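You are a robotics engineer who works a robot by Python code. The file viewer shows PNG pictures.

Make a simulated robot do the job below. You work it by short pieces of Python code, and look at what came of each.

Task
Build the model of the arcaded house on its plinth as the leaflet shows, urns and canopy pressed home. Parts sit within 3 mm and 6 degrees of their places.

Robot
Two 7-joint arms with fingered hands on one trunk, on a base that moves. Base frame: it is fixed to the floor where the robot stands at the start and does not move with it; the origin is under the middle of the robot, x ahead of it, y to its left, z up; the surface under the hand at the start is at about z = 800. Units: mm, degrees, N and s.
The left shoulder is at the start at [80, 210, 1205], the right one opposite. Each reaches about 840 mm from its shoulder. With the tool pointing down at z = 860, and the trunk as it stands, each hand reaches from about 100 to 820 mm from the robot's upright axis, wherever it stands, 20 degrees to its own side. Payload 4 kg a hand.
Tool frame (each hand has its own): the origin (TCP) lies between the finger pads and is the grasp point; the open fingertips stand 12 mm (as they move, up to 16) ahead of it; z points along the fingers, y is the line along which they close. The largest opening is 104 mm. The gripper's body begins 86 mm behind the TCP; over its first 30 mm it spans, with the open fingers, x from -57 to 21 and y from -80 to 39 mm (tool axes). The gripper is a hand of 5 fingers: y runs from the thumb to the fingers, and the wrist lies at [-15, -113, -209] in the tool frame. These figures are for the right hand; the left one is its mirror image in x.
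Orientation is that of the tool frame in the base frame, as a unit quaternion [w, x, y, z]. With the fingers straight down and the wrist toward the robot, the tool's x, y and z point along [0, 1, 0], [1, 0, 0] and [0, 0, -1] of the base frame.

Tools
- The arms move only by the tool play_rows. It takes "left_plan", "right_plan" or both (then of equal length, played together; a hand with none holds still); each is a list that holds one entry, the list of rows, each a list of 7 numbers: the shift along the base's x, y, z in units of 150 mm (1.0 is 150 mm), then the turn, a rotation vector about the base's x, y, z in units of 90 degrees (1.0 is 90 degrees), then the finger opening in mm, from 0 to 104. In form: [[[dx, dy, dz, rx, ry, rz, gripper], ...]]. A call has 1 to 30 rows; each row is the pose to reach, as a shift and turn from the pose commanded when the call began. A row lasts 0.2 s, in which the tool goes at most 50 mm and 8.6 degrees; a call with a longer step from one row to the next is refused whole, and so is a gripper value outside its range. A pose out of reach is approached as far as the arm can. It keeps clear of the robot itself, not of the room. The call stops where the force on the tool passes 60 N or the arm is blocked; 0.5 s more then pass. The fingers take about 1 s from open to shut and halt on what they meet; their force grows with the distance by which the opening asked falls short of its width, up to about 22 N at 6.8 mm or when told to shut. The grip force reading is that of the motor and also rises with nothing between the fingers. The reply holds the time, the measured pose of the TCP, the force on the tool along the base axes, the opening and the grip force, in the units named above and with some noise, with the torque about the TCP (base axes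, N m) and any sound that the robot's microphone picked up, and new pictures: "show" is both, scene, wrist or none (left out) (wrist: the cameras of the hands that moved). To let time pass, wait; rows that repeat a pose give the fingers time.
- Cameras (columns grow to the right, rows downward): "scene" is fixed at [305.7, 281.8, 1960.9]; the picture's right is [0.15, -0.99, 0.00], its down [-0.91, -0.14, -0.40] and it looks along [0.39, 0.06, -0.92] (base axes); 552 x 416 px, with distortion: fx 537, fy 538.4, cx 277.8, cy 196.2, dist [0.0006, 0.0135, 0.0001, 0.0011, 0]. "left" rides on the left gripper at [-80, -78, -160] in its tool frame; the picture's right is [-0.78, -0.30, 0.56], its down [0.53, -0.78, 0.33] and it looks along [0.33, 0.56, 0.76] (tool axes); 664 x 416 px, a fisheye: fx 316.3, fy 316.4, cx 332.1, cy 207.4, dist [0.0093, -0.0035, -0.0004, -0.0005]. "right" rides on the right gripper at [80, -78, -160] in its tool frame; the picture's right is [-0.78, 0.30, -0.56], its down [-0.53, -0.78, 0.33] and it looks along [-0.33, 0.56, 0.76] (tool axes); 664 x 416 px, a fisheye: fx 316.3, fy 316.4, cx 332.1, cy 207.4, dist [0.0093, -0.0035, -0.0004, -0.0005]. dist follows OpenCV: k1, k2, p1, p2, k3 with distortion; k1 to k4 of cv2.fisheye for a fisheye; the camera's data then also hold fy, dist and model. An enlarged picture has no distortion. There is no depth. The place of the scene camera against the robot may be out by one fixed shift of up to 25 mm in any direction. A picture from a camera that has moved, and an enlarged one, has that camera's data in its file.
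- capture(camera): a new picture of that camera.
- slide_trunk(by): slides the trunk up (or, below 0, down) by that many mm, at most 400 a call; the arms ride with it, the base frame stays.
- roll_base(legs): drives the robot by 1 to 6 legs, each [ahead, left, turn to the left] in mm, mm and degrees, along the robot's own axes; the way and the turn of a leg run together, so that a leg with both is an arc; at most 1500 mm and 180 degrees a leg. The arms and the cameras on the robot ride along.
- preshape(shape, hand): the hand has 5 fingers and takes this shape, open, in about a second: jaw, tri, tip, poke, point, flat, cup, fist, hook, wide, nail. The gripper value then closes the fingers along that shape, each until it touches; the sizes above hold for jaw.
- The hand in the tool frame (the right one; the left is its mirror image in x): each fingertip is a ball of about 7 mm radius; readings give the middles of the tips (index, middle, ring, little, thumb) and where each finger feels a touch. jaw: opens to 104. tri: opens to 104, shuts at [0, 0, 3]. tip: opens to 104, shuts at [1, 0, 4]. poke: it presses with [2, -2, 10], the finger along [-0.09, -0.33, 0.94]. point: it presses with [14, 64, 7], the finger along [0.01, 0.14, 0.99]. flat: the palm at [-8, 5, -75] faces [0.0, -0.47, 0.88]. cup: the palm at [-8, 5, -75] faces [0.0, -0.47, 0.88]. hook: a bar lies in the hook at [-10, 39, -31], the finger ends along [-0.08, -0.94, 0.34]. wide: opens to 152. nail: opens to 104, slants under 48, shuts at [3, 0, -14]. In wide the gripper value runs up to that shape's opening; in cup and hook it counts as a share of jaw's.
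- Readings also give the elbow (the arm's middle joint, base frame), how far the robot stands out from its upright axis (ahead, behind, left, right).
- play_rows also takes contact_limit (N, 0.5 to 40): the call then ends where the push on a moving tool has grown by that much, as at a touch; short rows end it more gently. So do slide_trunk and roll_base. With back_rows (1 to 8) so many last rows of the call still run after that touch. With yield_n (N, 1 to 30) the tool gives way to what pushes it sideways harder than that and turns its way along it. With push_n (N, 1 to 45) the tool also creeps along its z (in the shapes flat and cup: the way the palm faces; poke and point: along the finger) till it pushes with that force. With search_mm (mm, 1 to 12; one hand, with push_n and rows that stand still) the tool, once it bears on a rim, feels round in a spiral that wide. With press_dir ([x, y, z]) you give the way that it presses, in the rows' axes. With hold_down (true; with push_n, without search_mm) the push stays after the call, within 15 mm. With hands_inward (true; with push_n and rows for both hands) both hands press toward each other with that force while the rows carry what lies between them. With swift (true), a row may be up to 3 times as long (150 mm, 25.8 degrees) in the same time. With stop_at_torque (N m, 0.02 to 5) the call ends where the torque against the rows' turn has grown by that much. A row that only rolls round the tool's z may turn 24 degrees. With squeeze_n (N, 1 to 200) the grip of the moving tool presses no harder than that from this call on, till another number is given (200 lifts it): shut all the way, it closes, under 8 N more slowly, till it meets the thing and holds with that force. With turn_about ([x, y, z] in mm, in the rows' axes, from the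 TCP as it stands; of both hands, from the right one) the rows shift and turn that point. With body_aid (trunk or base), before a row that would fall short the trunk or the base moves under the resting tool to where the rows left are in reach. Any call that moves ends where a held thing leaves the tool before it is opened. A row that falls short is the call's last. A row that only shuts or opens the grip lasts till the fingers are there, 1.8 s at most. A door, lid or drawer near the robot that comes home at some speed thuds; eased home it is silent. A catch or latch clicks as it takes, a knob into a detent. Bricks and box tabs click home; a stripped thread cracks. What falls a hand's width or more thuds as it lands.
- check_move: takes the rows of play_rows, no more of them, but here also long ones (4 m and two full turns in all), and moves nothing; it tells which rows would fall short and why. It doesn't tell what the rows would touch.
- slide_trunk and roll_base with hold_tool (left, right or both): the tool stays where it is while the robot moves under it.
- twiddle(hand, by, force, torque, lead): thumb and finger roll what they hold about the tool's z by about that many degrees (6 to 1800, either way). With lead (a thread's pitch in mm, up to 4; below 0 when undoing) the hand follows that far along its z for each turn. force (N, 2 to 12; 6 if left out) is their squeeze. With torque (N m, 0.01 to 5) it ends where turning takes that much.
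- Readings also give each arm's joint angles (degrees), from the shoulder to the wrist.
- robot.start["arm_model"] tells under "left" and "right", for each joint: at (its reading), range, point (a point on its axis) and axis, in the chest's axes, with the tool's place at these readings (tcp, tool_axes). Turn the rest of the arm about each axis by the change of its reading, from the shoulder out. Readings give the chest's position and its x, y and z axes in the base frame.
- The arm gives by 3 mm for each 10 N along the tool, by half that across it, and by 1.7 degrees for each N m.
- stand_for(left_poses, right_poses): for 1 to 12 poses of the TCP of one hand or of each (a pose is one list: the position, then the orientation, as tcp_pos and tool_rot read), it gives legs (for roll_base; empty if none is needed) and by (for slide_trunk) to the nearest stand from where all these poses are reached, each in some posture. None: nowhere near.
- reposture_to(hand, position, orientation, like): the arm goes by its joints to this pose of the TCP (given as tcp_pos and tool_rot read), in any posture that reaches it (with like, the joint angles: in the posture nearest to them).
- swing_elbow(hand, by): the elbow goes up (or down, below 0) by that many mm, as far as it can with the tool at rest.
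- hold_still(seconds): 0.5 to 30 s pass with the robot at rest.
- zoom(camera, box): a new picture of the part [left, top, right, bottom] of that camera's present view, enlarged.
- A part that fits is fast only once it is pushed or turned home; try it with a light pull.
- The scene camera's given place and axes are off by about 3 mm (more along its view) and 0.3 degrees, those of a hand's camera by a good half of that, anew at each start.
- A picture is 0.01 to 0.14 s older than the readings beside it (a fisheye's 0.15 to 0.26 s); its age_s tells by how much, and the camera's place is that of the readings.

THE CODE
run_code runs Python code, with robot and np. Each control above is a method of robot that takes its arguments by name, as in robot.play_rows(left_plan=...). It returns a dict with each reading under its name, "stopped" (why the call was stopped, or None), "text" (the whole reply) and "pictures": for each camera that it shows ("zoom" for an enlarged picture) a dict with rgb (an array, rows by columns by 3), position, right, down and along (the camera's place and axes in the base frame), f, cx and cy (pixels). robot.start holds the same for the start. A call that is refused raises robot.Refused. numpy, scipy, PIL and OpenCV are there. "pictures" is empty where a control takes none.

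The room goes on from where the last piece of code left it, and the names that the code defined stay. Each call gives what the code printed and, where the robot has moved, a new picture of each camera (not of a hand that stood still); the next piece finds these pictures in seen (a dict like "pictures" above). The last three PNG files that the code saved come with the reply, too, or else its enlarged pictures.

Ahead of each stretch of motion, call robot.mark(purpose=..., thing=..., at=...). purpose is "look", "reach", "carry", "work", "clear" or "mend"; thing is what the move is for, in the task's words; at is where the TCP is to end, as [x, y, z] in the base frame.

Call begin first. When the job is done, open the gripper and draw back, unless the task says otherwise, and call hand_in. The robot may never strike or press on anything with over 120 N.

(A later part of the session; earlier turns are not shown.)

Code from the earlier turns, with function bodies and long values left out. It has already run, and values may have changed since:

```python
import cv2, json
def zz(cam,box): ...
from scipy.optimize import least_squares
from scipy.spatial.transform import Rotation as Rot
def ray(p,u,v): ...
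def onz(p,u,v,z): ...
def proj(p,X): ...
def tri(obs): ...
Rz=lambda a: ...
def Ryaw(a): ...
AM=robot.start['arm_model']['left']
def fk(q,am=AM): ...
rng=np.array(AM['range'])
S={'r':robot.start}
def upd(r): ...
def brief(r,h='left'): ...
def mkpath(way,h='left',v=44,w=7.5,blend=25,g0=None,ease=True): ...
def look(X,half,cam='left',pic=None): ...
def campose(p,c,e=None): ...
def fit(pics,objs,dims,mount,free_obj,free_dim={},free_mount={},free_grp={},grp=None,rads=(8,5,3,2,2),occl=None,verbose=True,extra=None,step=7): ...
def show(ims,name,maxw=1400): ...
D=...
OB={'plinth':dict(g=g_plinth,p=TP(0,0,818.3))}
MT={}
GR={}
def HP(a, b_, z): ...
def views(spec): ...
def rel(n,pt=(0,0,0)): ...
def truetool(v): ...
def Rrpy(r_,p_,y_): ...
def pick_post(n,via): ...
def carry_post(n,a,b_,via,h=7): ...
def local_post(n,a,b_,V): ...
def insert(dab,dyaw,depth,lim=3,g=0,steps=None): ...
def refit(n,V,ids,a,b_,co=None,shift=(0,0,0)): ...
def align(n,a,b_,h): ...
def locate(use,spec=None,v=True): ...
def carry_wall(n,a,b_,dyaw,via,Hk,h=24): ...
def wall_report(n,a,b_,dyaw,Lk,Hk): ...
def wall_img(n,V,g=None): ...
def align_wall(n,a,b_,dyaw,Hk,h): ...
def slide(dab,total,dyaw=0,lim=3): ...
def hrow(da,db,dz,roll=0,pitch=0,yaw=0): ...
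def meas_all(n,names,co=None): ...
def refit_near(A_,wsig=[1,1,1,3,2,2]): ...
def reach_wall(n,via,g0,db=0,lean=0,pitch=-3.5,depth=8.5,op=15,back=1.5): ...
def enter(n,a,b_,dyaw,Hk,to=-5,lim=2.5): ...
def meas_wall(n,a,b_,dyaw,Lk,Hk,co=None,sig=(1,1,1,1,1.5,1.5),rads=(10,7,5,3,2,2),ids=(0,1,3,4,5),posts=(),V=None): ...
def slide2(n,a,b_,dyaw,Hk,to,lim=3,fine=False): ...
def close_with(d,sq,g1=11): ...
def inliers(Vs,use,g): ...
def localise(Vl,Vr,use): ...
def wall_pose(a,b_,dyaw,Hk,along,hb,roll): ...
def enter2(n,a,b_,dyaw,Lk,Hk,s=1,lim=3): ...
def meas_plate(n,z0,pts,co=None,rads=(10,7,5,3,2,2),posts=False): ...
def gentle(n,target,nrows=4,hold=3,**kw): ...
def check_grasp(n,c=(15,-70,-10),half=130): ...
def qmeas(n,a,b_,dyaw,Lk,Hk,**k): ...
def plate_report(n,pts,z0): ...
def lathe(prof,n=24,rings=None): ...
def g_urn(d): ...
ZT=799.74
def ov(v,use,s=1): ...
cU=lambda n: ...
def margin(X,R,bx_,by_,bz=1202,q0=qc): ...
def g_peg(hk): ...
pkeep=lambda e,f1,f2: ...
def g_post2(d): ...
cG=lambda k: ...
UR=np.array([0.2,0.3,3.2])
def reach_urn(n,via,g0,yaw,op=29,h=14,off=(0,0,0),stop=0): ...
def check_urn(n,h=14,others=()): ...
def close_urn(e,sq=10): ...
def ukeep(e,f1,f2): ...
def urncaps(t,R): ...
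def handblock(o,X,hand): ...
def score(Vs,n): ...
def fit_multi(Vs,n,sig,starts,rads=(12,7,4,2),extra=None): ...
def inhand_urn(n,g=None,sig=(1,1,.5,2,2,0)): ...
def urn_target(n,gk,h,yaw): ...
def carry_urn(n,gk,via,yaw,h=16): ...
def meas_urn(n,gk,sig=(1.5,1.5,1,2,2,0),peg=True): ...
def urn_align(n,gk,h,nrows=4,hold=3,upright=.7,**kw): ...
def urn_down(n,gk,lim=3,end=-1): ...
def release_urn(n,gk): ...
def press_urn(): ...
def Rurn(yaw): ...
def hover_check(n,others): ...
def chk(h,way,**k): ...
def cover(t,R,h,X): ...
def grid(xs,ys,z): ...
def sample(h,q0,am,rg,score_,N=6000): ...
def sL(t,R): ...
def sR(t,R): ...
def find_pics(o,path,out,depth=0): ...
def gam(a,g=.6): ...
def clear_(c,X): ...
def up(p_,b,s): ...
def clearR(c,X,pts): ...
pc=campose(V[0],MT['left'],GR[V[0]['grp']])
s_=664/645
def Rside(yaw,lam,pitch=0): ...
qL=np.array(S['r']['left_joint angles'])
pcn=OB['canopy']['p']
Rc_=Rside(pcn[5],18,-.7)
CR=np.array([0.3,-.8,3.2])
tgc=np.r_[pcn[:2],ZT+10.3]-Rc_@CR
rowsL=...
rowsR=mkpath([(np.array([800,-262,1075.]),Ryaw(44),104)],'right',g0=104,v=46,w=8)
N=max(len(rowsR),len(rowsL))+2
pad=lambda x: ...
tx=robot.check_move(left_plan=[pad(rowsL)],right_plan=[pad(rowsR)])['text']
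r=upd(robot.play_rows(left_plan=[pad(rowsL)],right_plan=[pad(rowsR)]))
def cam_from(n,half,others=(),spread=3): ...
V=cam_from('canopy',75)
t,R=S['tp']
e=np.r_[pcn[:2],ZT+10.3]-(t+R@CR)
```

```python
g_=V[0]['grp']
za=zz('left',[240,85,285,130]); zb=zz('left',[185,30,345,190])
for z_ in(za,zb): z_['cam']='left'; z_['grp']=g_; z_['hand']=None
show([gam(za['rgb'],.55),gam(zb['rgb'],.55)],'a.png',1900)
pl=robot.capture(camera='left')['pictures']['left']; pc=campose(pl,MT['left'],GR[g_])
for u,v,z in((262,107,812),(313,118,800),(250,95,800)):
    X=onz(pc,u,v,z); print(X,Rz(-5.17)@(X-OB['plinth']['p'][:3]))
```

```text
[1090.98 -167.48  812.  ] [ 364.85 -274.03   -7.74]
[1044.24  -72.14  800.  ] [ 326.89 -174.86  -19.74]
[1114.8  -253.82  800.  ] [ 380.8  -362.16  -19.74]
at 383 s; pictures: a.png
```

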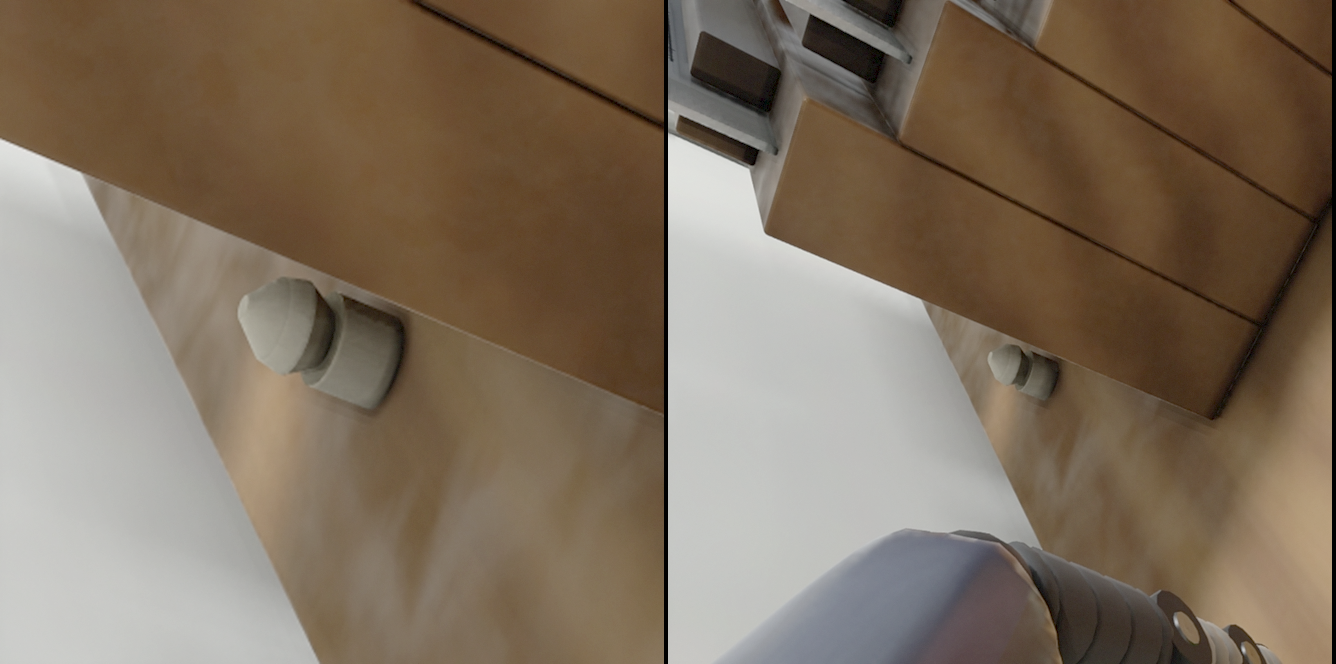

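```python
OB['u4']=dict(p=np.array([1091,-167.5,ZT,0,0,0.]),g=g_urn,keep=ukeep)
za['rgb0']=za['rgb']; za['rgb']=gam(za['rgb'],.55)
print(fit_multi([za],'u4',[5,8,0,0,0,0],[np.r_[x,y,0,0,0,0] for x,y in((0,0),(1,-3),(-1,3),(2,0),(-2,0))],rads=(24,12,6,3)),OB['u4']['p'],rel('u4')[0])
CZ={}
CZ['l1']=zz('left',[60,0,240,100]); CZ['l2']=zz('left',[0,20,70,80])
CZ['s']=zz('scene',[455,55,552,130]); CZ['r1']=zz('right',[350,60,450,160]); CZ['r2']=zz('right',[585,150,664,250])
for k,z_ in CZ.items(): z_['cam']={'l':'left','s':'scene','r':'right'}[k[0]]; z_['grp']=g_ if k[0]=='l' else None
def ticks(a):
    a=a.copy()
    for x in range(0,a.shape[1],50): cv2.line(a,(x,0),(x,8),(0,255,255),1); cv2.putText(a,str(x),(x+2,18),0,.35,(0,255,255),1)
    for y in range(0,a.shape[0],50): cv2.line(a,(0,y),(8,y),(0,255,255),1); cv2.putText(a,str(y),(10,y+4),0,.35,(0,255,255),1)
    return a
show([ticks(gam(CZ['l1']['rgb'],.7)),ticks(gam(zb['rgb'],.55)),ov(za,['u4'])],'a.png',2100)
show([ticks(CZ['s']['rgb']),ticks(CZ['r1']['rgb'])],'b.png',2100)
show([ticks(CZ['l2']['rgb']),ticks(CZ['r2']['rgb'])],'c.png',2100)
```

```text
(np.float64(22.318725294297877), 98) [1087.91 -166.69  799.74    0.      0.      0.  ] [ 361.85 -272.97  -20.  ]
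at 383 s; pictures: b.png, c.png
```

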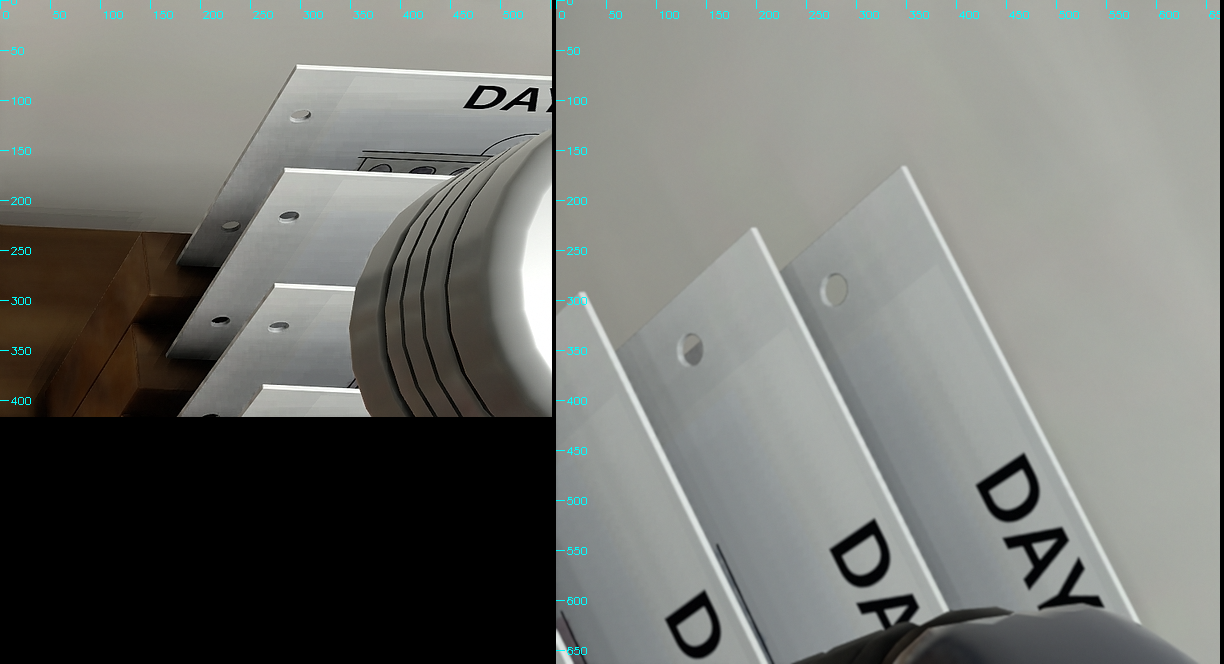

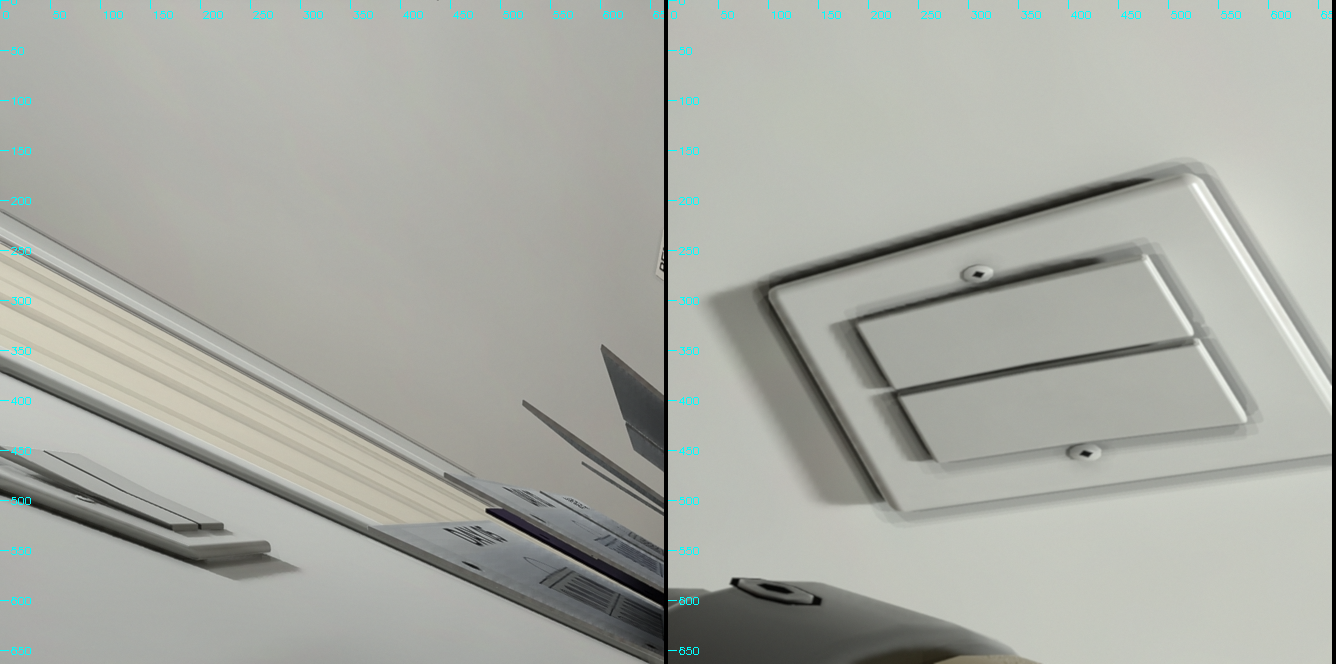

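```python
import inspect
from PIL import Image
P={c:robot.capture(camera=c)['pictures'][c] for c in ['scene','left','right']}
Image.fromarray(P['scene']['rgb']).resize((1104,832),Image.LANCZOS).save('s.png')
Image.fromarray(P['left']['rgb']).resize((1328,832),Image.LANCZOS).save('l.png')
Image.fromarray(P['right']['rgb']).resize((1328,832),Image.LANCZOS).save('r.png')
print({k:(v['cam'],v.get('grp')) for k,v in CZ.items()}, g_, GR.get(g_), OB['u4']['p'], MT)
print(S['r']['text'])
```

```text
{'l1': ('left', 'left_109'), 'l2': ('left', 'left_109'), 's': ('scene', None), 'r1': ('right', None), 'r2': ('right', None)} left_109 [-0.95 -2.86  1.76  0.18 -0.04  0.09] [1087.91 -166.69  799.74    0.      0.      0.  ] {'scene': array([ 7.34,  8.86,  8.32, -0.15, -0.05,  0.07]), 'right': array([-0.65, -0.84,  0.64, -0.11,  0.08,  0.04]), 'left': array([ 2.28, -0.92, -0.3 , -0.05,  0.01, -0.03])}
time: 383.0
left_tcp_pos: [1063.2, 102.9, 839.3]
left_tool_rot: [0.017, 0.986, -0.061, 0.156]
left_contact_force: [0.2, 0.9, -0.4]
left_mean force: [-0.13, 0.06, -0.02]
left_moment: [0.01, -0.03, -0.02]
left_finger_gap: 97.4
left_finger_force: 0.0
left_shape: tri
left_fingertips: [[-8.8, 53.9, 2.9], [8.6, 56.4, 4.7], [25.0, -6.7, -56.1], [36.7, -8.0, -62.4], [-0.4, -56.3, 2.2]]
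left_joint angles: [18.1, 68.0, -78.2, 40.8, 104.7, -59.1, -94.7]
left_elbow: [755.4, 353.2, 1084.6]
right_tcp_pos: [800.6, -262.4, 1075.1]
right_tool_rot: [-0.002, 0.393, 0.92, 0.0]
right_contact_force: [-0.3, 0.0, 0.3]
right_mean force: [-0.1, 0.25, -0.37]
right_moment: [0.02, 0.03, 0.0]
right_finger_gap: 103.7
right_finger_force: 0.0
right_shape: jaw
right_fingertips: [[6.3, 57.6, 2.6], [-10.2, 59.1, 4.2], [-27.6, 58.8, 0.0], [-42.3, 56.6, -18.7], [0.1, -59.8, 3.0]]
right_joint angles: [-20.4, 111.7, 84.2, 112.1, -85.1, -112.8, -131.0]
right_elbow: [757.4, -52.6, 1309.0]
left joints allow a turn about the tool's z of: [30.0, -40.0]
right joints allow a turn about the tool's z of: [0.0, -10.0]
trunk travel left (down, up): [-575.0, 265.0]
robot x, y, heading: [421.4, 34.3, 0.2]
stands out: [682.0, 270.0, 385.0, 440.0]
chest position: [422.2, 40.7, 1199.5]
chest axes: [[1.0, 0.0019, -0.0032], [-0.0019, 1.0, 0.0], [0.0032, 0.0, 1.0]]
at 383 s; pictures: s.png, l.png, r.png
```

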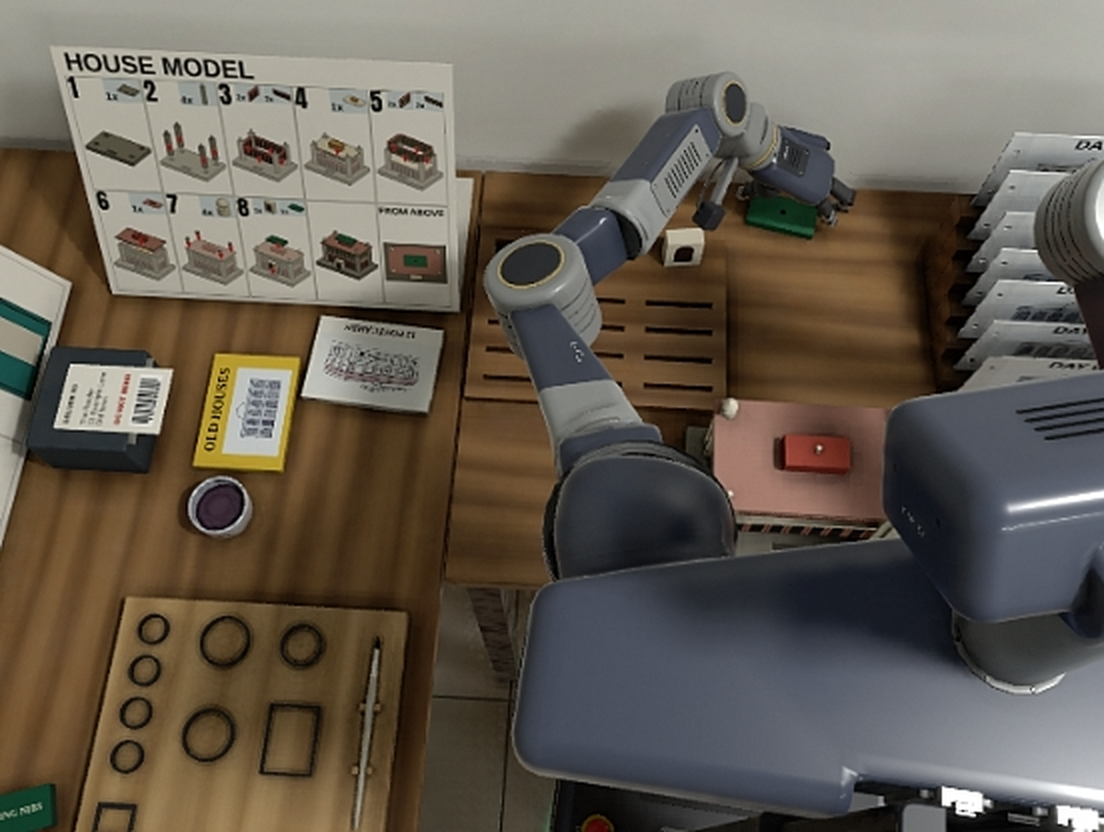

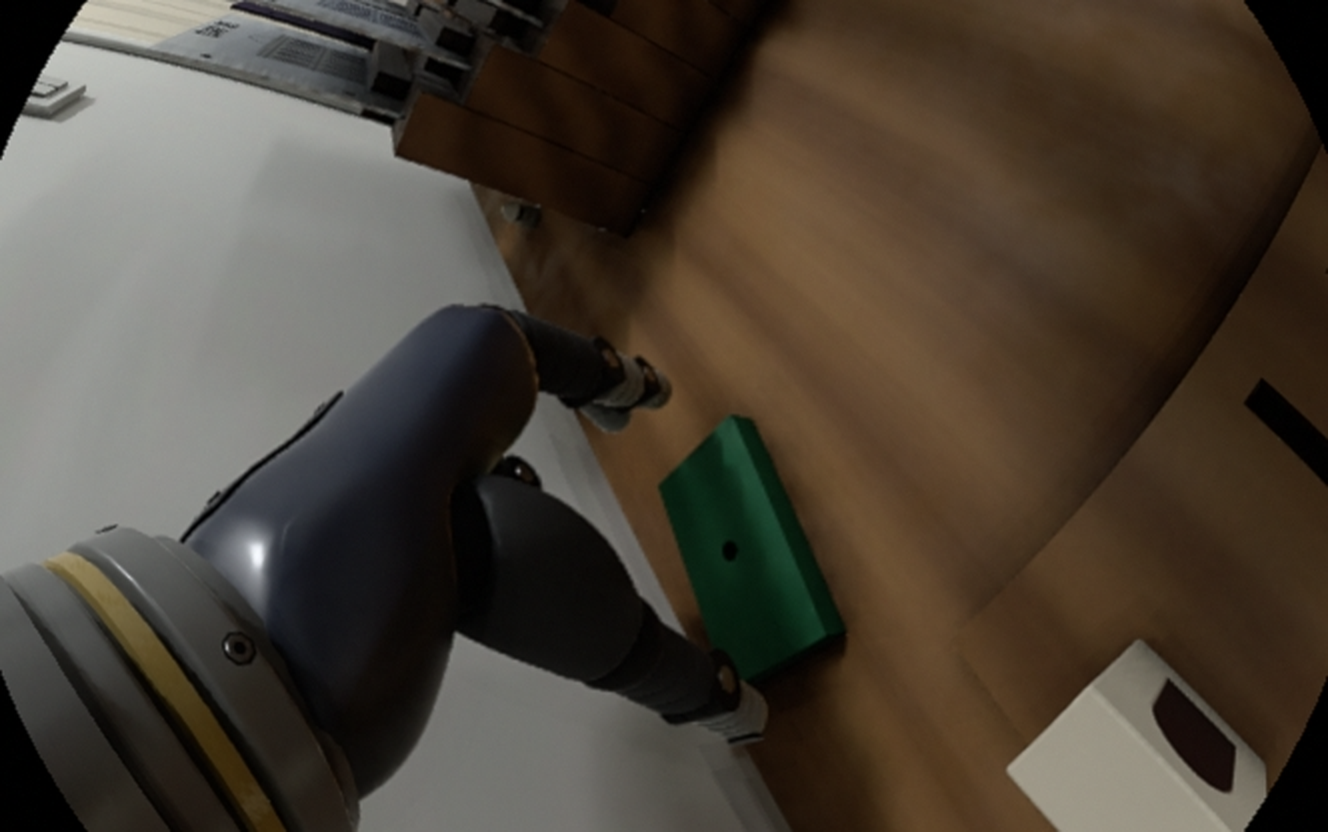

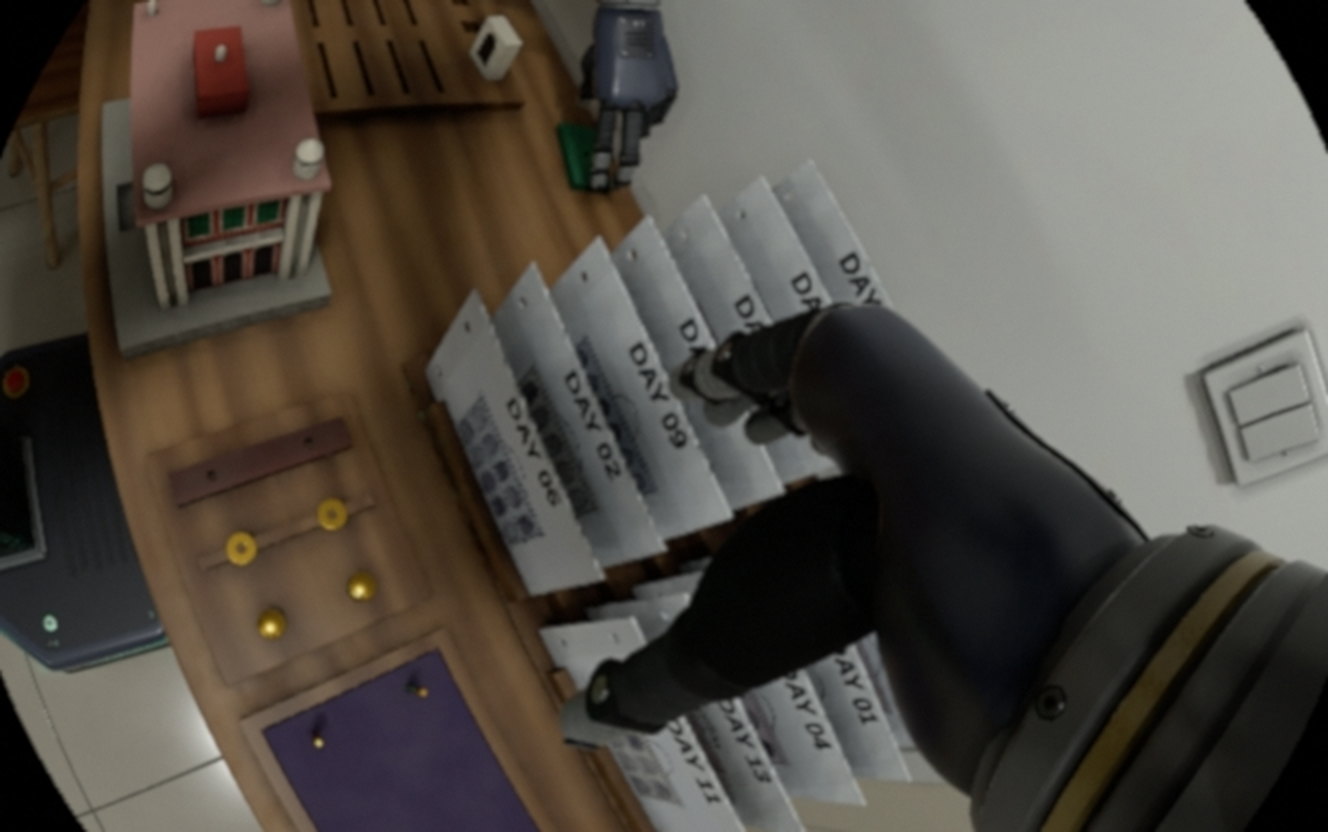

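```python
def CP(v): return campose(v,MT[v['cam']],GR.get(v.get('grp')))
def hab(X):
    c=OB['plinth']['p']; d=np.array(X)-c[:3]; return np.round(np.r_[(Rz(-c[5])@d)[:2],X[2]],1)
cs,cr,cl=CP(CZ['s']),CP(CZ['r1']),CP(CZ['l2'])
X,e=tri([(cs,297,66),(cr,349,167)]); print('card top left s+r',X,hab(X),e)
X,e=tri([(cs,297,66),(cr,349,167),(cl,366,527)]); print('card top left s+r+l',X,hab(X),e)
X,e=tri([(CP(CZ['r2']),311,273),(cl,85,498)]); print('switch screw',X,hab(X),e)
for k,v in CZ.items(): print(k,v['rgb'].shape)
z=look(OB['u4']['p'][:3]+[0,0,12],22,'left'); z2=look(OB['u4']['p'][:3]+[0,40,52],80,'left')
show([gam(z['rgb']) if callable(gam) else z['rgb'],gam(z2['rgb'])],'a.png')
```

```text
card top left s+r [1033.4   -86.38 1050.88] [ 314.8 -188.1 1050.9] [0.2954462775022528, 0.29544627750242974]
card top left s+r+l [1032.84  -86.52 1051.11] [ 314.2 -188.2 1051.1] [0.42906678047683877, 0.42408989161604854, 0.4283849628960587]
switch screw [1163.66 -329.65 1242.76] [ 422.6 -442.1 1242.8] [0.9043314945562337, 0.9043314945561797]
l1 (664, 664, 3)
l2 (664, 664, 3)
s (417, 552, 3)
r1 (664, 664, 3)
r2 (664, 664, 3)
at 383 s; pictures: a.png
```

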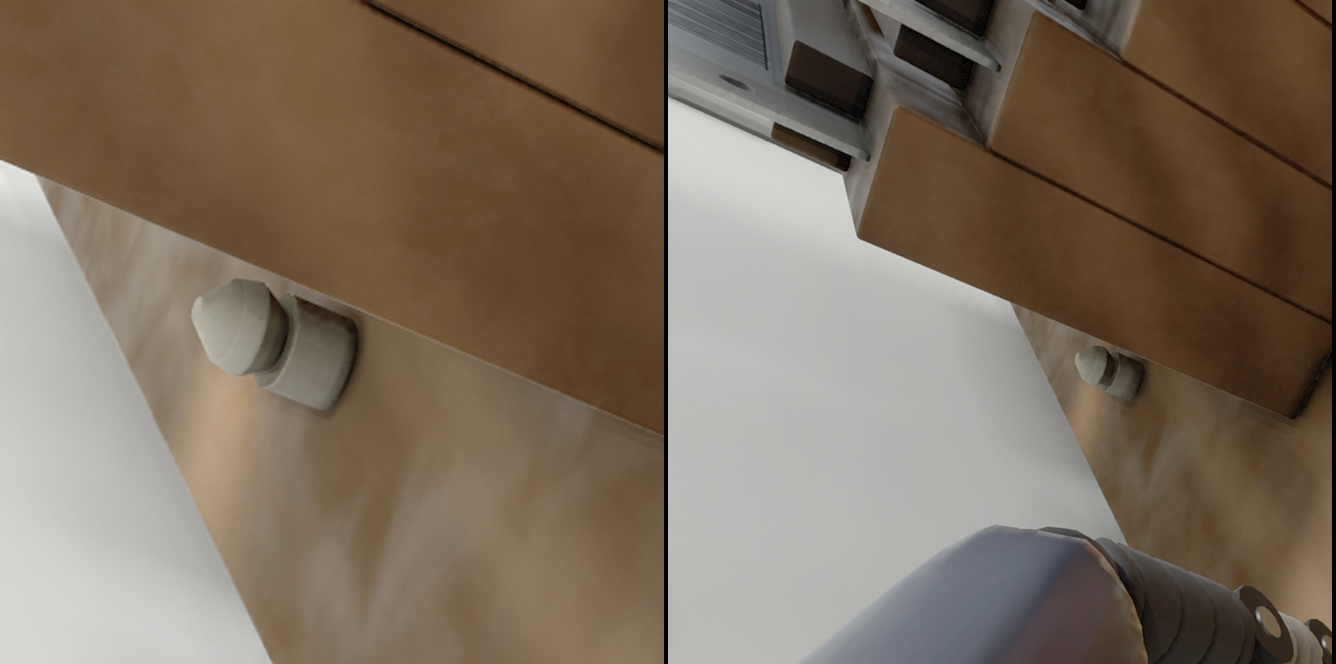

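```python
z['grp']=g_; z2['grp']=g_; c1=CP(z); c2=CP(z2)
print('rack back-left foot',hab(onz(c2,1295-668,418,ZT)), 'next',hab(onz(c2,1332-668,360,ZT)))
for uv in [(37,175),(150,415),(270,660)]: print('table edge',hab(onz(c1,*uv,ZT)))
for uv in [(1012-668,302),(1125-668,540)]: print('table edge',hab(onz(c2,*uv,ZT)))
foot=onz(c2,1295-668,418,ZT)
def onvert(p,u,v,F):
    o,d=ray(p,u,v); s=((F-o)[:2]@d[:2])/(d[:2]@d[:2]); X=o+s*d; return X,np.linalg.norm((X-F)[:2])
print('rack top corner',onvert(c2,858-668,237,foot))
Ps=dict(P['scene']); Ps['cam']='scene'; cS=campose(Ps,MT['scene'],None)
for uv in [(483/2,173/2),(600/2,178/2),(860/2,190/2),(970/2,195/2)]: print('scene edge',hab(onz(cS,*uv,ZT)))
print(rng); print(robot.start['arm_model']['left'])
za_=zz('scene',[310,20,440,130]); zb_=zz('right',[255,0,375,110])
show([za_['rgb'],zb_['rgb']],'a.png')
```

```text
rack back-left foot [ 325.5 -175.6  799.7] next [ 304.5 -172.4  799.7]
table edge [ 411.4 -500.   799.7]
table edge [ 412.8 -371.6  799.7]
table edge [ 412.8 -273.3  799.7]
table edge [ 410.3 -497.6  799.7]
table edge [ 412.8 -245.   799.7]
rack top corner (array([1043.38,  -72.84,  925.09]), np.float64(0.43772980403856154))
scene edge [411.1 376.3 799.7]
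scene edge [411.9 226.8 799.7]
scene edge [ 412.3 -102.9  799.7]
scene edge [ 412.5 -241.3  799.7]
[[-107.  107.]
 [ -66.  124.]
 [-147.  147.]
 [   2.  147.]
 [-164.  164.]
 [-115.  115.]
 [-172.  172.]]
{'at': [-104.38, -66.48, 146.88, 117.48, 71.19, -115.33, 15.62], 'range': [[-107.0, 107.0], [-66.0, 124.0], [-147.0, 147.0], [2.0, 147.0], [-164.0, 164.0], [-115.0, 115.0], [-172.0, 172.0]], 'point': [[77.0, 208.3, 70.6], [77.2, 208.4, 0.6], [97.7, 288.4, -35.2], [133.5, 471.3, -134.0], [165.7, 430.3, -50.9], [254.7, 380.5, 125.8], [296.9, 380.6, 69.9]], 'axis': [[-0.0024, -0.0013, 1.0], [-0.9687, 0.2483, -0.002], [-0.2286, -0.8888, 0.3973], [0.7583, -0.4185, -0.4998], [-0.4361, 0.2442, -0.8661], [-0.2141, -0.963, -0.1638], [-0.6034, -0.0015, 0.7974]], 'slides': [False, False, False, False, False, False, False], 'tcp': [368.6, 365.9, -83.2], 'tool_axes': [[-0.0007, 1.0, 0.0013], [1.0, 0.0007, 0.002], [0.002, 0.0013, -1.0]]}
at 383 s; pictures: a.png
```

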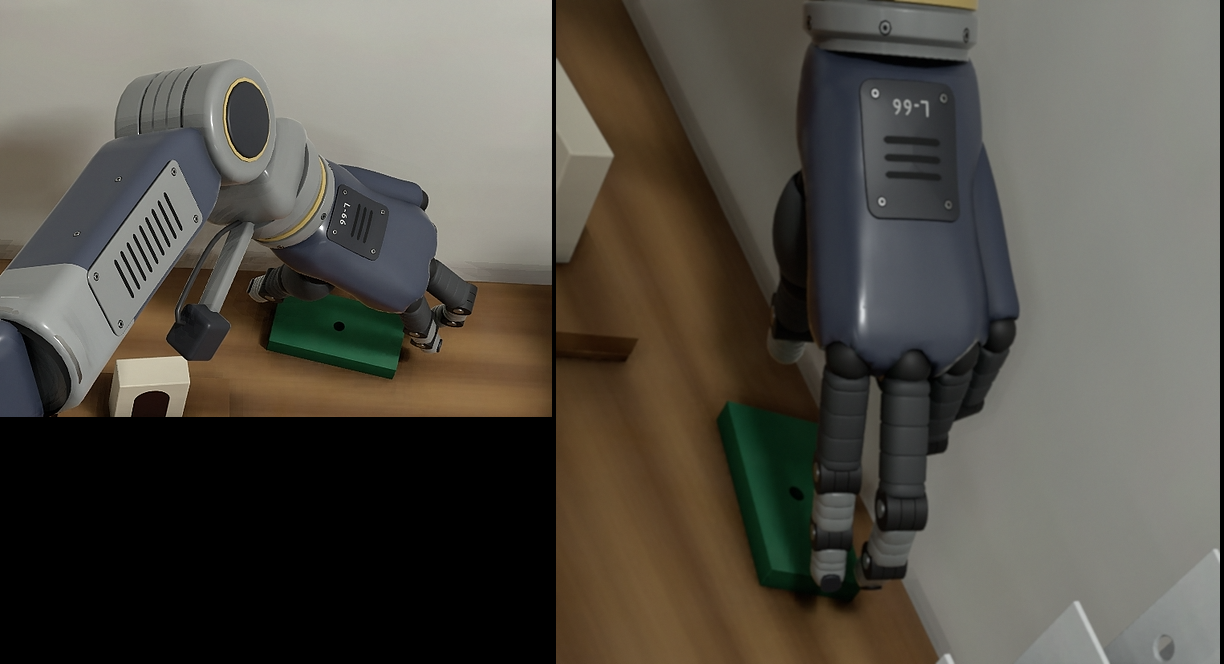

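```python
sl_=zz('left',[4,28,52,72]); sl_['cam']='left'; sl_['grp']=g_
sr_=zz('right',[585,160,664,250]); sr_['cam']='right'
rk=zz('left',[290,0,420,130]); rk['cam']='left'; rk['grp']=g_
show([ticks(gam(sl_['rgb'])),ticks(sr_['rgb']),ticks(gam(rk['rgb']))],'a.png',1990)
print(sl_['rgb'].shape,sr_['rgb'].shape,rk['rgb'].shape)
```

```text
(664, 664, 3) (664, 664, 3) (664, 664, 3)
at 383 s; pictures: a.png
```

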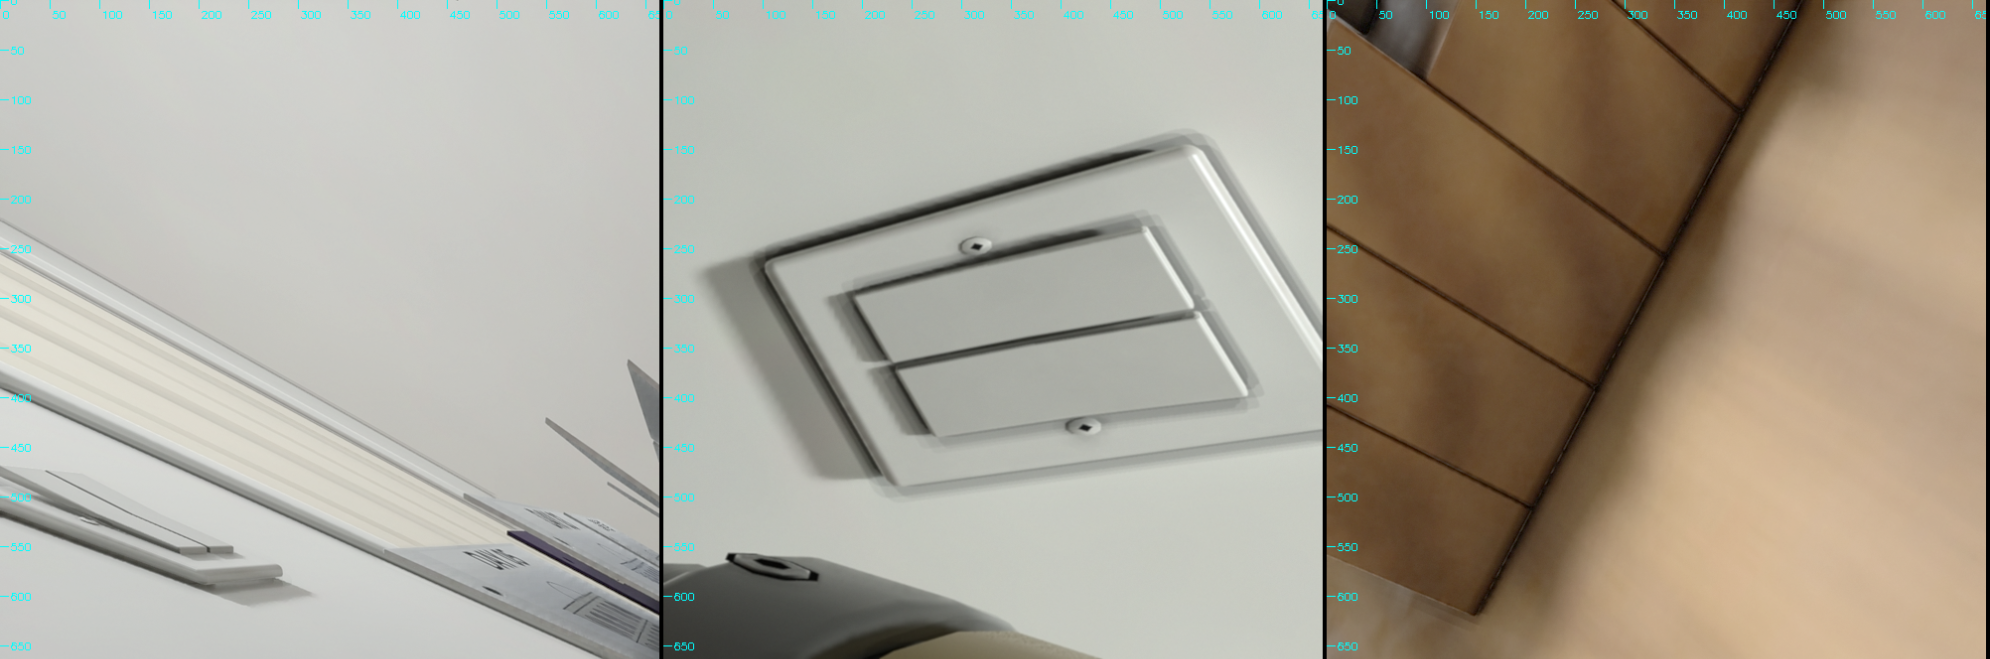

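```python
k=1990/2000
A_,B_,C_=CP(sl_),CP(sr_),CP(rk)
for nm,ul,ur in [('screw',(91,521),(976-664,246)),('plate front corner',(207,570),(770-664,264)),('plate base corner',(209,585),(756-664,256)),('shadow corner',(250,605),(697-664,272))]:
    X,e=tri([(A_,ul[0]/k,ul[1]/k),(B_,ur[0]/k,ur[1]/k)]); print(nm,hab(X),e)
for uv in [(1477,614),(1531,508),(1594,388),(1664,257),(1740,112)]: print('rack foot',hab(onz(C_,(uv[0]-1328)/k,uv[1]/k,ZT)))
# card top edge direction from the right camera
Pr=dict(P['right']); Pr['cam']='right'; cR=CP(Pr)
for uv in [(812/2,160/2),(893/2,310/2)]: print('card top',hab(onz(cR,*uv,1051)))
for uv in [(1015/2,133/2),(1104/2,137/2)]: print('card top scene',hab(onz(cS,*uv,1051)))
print(hab(c1['position']))
```

```text
screw [ 422.2 -441.9 1242.1] [1.0804757049227913, 1.0804757049228608]
plate front corner [ 422.  -430.9 1200.3] [2.437266777526158, 2.437266777525773]
plate base corner [ 429.7 -428.1 1198.5] [1.5955718395316225, 1.5955718395315261]
shadow corner [ 432.9 -428.4 1183.3] [1.276943045131633, 1.276943045131456]
rack foot [ 325.5 -176.   799.7]
rack foot [ 296.  -176.8  799.7]
rack foot [ 264.9 -176.9  799.7]
rack foot [ 233.7 -176.6  799.7]
rack foot [ 202.4 -176.8  799.7]
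card top [ 294.2 -201.1 1051. ]
card top [ 299.  -299.9 1051. ]
card top scene [ 316.6 -189.6 1051. ]
card top scene [ 316.7 -279.  1051. ]
[253.9 100.9 964.5]
at 383 s; pictures: none, as the robot has not moved
```

```python
Xc=np.array([1032.84,-86.52,1051.11])
print(proj(cR,Xc)*2, proj(Pr,Xc)*2, cR.keys())
zc=look(Xc,50,'right'); czc=CP(zc); im=zc['rgb'].copy()
import cv2
u,v=proj(czc,Xc)[0]; cv2.circle(im,(int(u),int(v)),6,(255,0,0),1)
# model of the hand, in the tool frame: capsules
def handmodel(gap=26):
    h=gap/2+7
    L=[]
    L+=[([-6,h,4],[-8,h+17,-16],8),([-8,h+17,-16],[-11,h+21,-38],9.5),([-11,h+21,-38],[-11,27,-75],11)]
    L+=[([11,h,4],[11,h+17,-16],8),([11,h+17,-16],[11,h+23,-38],9.5),([11,h+23,-38],[11,30,-73],11)]
    L+=[([0,-h,3],[0,-h-12,-22],8.5),([0,-h-12,-22],[-2,-45,-60],11),([-2,-45,-60],[0,-40,-95],21)]
    L+=[([30,27,-75],[28,30,-38],10),([28,30,-38],[27,0,-44],9),([48,18,-80],[44,22,-45],10),([44,22,-45],[40,-2,-48],9)]
    for x in(-5,18,41): L+=[([x,18,-82],[x*.8+3,-40,-130],17)]
    return L
t,R=truetool(dict(z2,grp=g_)) if False else S['tp']
print(t, S['tpt'],S['r']['time'])
q=np.array(S['r']['left_joint angles']); x,Rr,pts=fk(q); ch=np.array(S['r']['chest position'])
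print('fk tcp',x+ch); 
for p_ in pts: print(np.round(p_+ch), 'in tool',np.round(Rr.T@(p_-x)))
show([im],'a.png')
```

```text
[[810.28 159.84]] [[810.07 160.27]] dict_keys(['position', 'right', 'down', 'along', 'f', 'cx', 'cy', 'fy', 'dist', 'model', 'age_s', 'rgb', 'cam'])
[1062.95  100.61  839.78] 383.0 383.0
fk tcp [1061.04  102.42  842.98]
[ 499.  249. 1270.] in tool [-412.  -69. -587.]
[ 499.  249. 1200.] in tool [-434.  -70. -521.]
[ 579.  275. 1167.] in tool [-373. -106. -466.]
[ 757.  354. 1085.] in tool [-241. -208. -337.]
[ 838.  300. 1077.] in tool [-159. -165. -301.]
[1025.  224. 1045.] in tool [  15. -114. -209.]
[1037.  179.  992.] in tool [  15.  -71. -153.]
at 383 s; pictures: a.png
```

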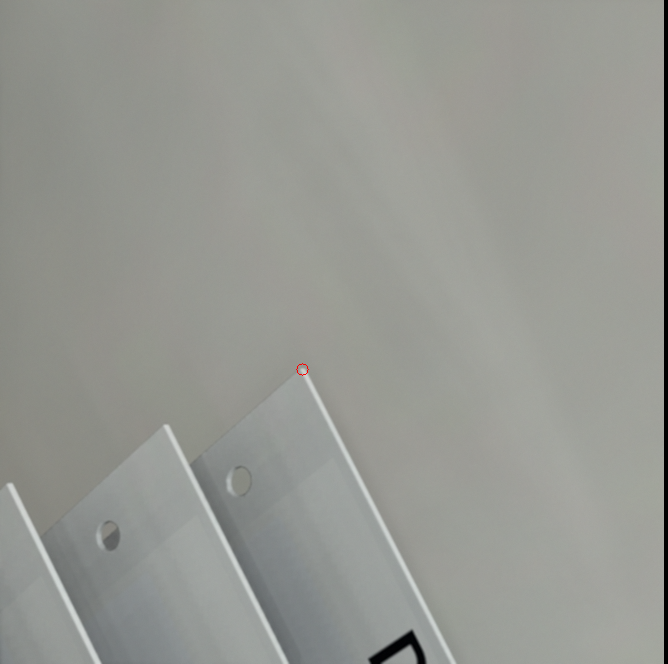

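```python
print(hab(onz(cR,*proj(cR,Xc)[0],1051.1)), hab(onz(cR,406,80,1051)))
def axes(q,am=AM):
    Rr=np.eye(3); A=[]
    for qi,a,ax in zip(q,am['at'],am['axis']):
        ax=np.array(ax)/np.linalg.norm(ax); A.append(Rr@ax); Rr=Rr@Rot.from_rotvec(ax*np.radians(qi-a)).as_matrix()
    return A
def fullmodel(t,R,q,gap):
    x,Rr,pts=fk(q); A=axes(q); off=t-x
    L=[(t+R@np.array(a,float),t+R@np.array(b,float),r,'hand') for a,b,r in handmodel(gap)]
    c=np.array([-80,-78,-160.]); al=np.array([.33,.56,.76])
    L+=[(t+R@(c-al*16),t+R@(c-al*17),22,'cam'),(t+R@(c-al*16),t+R@np.array([-10,-85,-170.]),9,'stalk')]
    L+=[(t+R@np.array([15,-52,-130.]),t+R@np.array([15,-80,-166.]),38,'flange')]
    w=pts[5]+off
    L+=[(w-A[5]*25,w+A[5]*25,42,'wrist'),(w,pts[3]+off,42,'fore'),(pts[3]+off,pts[3]+off+[0,0,.1],62,'elbow'),(pts[3]+off,pts[1]+off,55,'upper')]
    return L
def drawcaps(v,L):
    c=CP(v); im=v['rgb'].copy()
    for a,b,r,nm in L:
        if nm in('upper','elbow'): continue
        for f in np.linspace(0,1,2 if np.linalg.norm(a-b)<30 else 4):
            X=a+(b-a)*f; u,vv=proj(c,X)[0]; d=(X-c['position'])@c['along']
            if d>10: cv2.circle(im,(int(u),int(vv)),int(r*c['f']/d),(255,60,0),1)
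    return im
za_['cam']='scene'; zb2=zz('right',[225,0,405,130]); zb2['cam']='right'
L=fullmodel(t,R,q,97)
big=dict(za_); 
i1=cv2.resize(drawcaps(za_,L),None,fx=1.8,fy=1.8)
show([i1,drawcaps(zb2,L)],'a.png',1900)
```

```text
[ 292.4 -201.  1051.1] [ 294.2 -201.1 1051. ]
at 383 s; pictures: a.png
```

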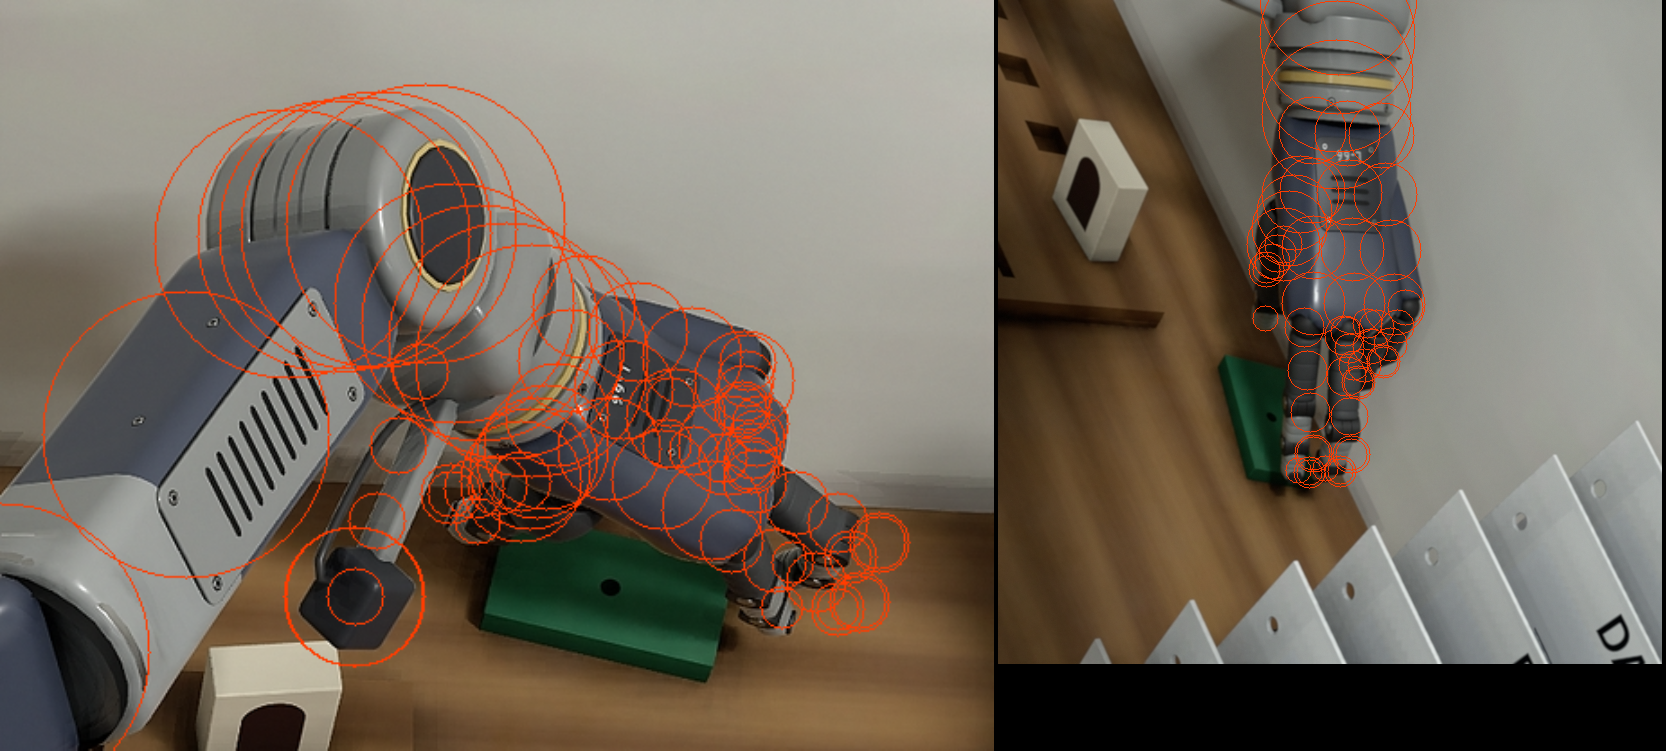

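```python
HY=OB['plinth']['p'][5]; HC=OB['plinth']['p'][:3]
BOX={'rack':([100,-560,790],[325.5,-176.6,925]),'cards':([100,-560,790],[317,-188,1052]),'wall':([432,-2000,0],[900,2000,3000]),
     'house':([-62,-100,790],[62,100,960]),'porch':([275,95,790],[308,155,866]),'canopy':([338,-48,790],[395,45,812])}
def clear(L,skip=()):
    out={}
    for a,b,r,nm in L:
        X=a+(b-a)*np.linspace(0,1,12)[:,None]; Y=np.c_[((X-HC)@Rz(-HY).T)[:,:2],X[:,2]]
        for k,(lo,hi) in BOX.items():
            d=np.linalg.norm(np.maximum(0,np.maximum(lo-Y,Y-np.array(hi))),axis=1).min()-r
            out[(nm,k)]=min(out.get((nm,k),1e9),d)
    return out
def Rcor(dy,th,lean): return Rz(HY-90+dy)@Rrpy(0,-th,0)@Rot.from_euler('y',lean,degrees=True).as_matrix()
print(Rcor(0,20,0), Rcor(0,20,5))
def ik(X,R,bx_,by_,hd,bz=1200,q0=q):
    Rb=Rz(hd); ch_=np.array([bx_,by_,bz])+Rb@[0.8,6.4,0]
    Xc_=Rb.T@(np.array(X)-ch_); Rc_=Rb.T@R
    def f(qq):
        x,Rr,_=fk(qq); m=np.minimum(qq-rng[:,0],rng[:,1]-qq)
        return np.r_[x-Xc_,Rot.from_matrix(Rr@Rc_.T).as_rotvec()*200,(qq-q0)*0.002,np.maximum(0,20-m)*.02]
    s=least_squares(f,q0,bounds=(rng[:,0],rng[:,1])); return s.x,np.linalg.norm(s.fun[:6])
def model_at(X,R,qq,hd,gap):
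    Rb=Rz(hd); L=fullmodel(Rb.T@X,Rb.T@R,qq,gap); return [(Rb@a,Rb@b,r,n_) for a,b,r,n_ in L]
U=OB['u4']['p'][:3]; print(hab(U))
for th in (12,15,18,21,25):
    best=[]
    for dy in (-8,-4,0,4,8):
        for lean in (-6,-3,0,3,6):
            R_=Rcor(dy,th,lean); X=U+[0,0,14]-R_@UR
            qq,e=ik(X,R_,440,-60,-15); c=clear(model_at(X,R_,qq,-15,26)); km=min(c,key=c.get)
            best.append((round(c[km],1),dy,lean,km,round(e,1)))
    print(th,sorted(best,reverse=True)[:3])
```

```text
[[ 1.    0.08  0.03]
 [ 0.09 -0.94 -0.34]
 [ 0.    0.34 -0.94]] [[ 0.99  0.08  0.12]
 [ 0.12 -0.94 -0.33]
 [ 0.08  0.34 -0.94]]
[ 361.9 -273.   799.7]
12 [(np.float64(8.9), -4, 3, ('wrist', 'wall'), np.float64(0.0)), (np.float64(8.6), 0, 0, ('wrist', 'wall'), np.float64(0.0)), (np.float64(8.3), 4, 0, ('flange', 'rack'), np.float64(0.0))]
15 [(np.float64(10.0), 0, 0, ('wrist', 'wall'), np.float64(0.0)), (np.float64(9.7), -4, 3, ('wrist', 'wall'), np.float64(0.0)), (np.float64(8.4), 4, -3, ('hand', 'wall'), np.float64(0.0))]
18 [(np.float64(11.5), 0, 0, ('wrist', 'wall'), np.float64(0.0)), (np.float64(10.0), -4, 3, ('hand', 'rack'), np.float64(0.0)), (np.float64(8.7), 4, -3, ('hand', 'wall'), np.float64(0.0))]
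21 [(np.float64(12.3), 0, 0, ('hand', 'wall'), np.float64(0.0)), (np.float64(10.3), -4, 3, ('hand', 'rack'), np.float64(0.0)), (np.float64(9.0), 4, -3, ('hand', 'wall'), np.float64(0.0))]
25 [(np.float64(11.4), 0, 0, ('wrist', 'wall'), np.float64(0.0)), (np.float64(9.4), 4, -3, ('hand', 'wall'), np.float64(0.0)), (np.float64(8.8), -4, 3, ('wrist', 'wall'), np.float64(0.0))]
at 383 s; pictures: none, as the robot has not moved
```

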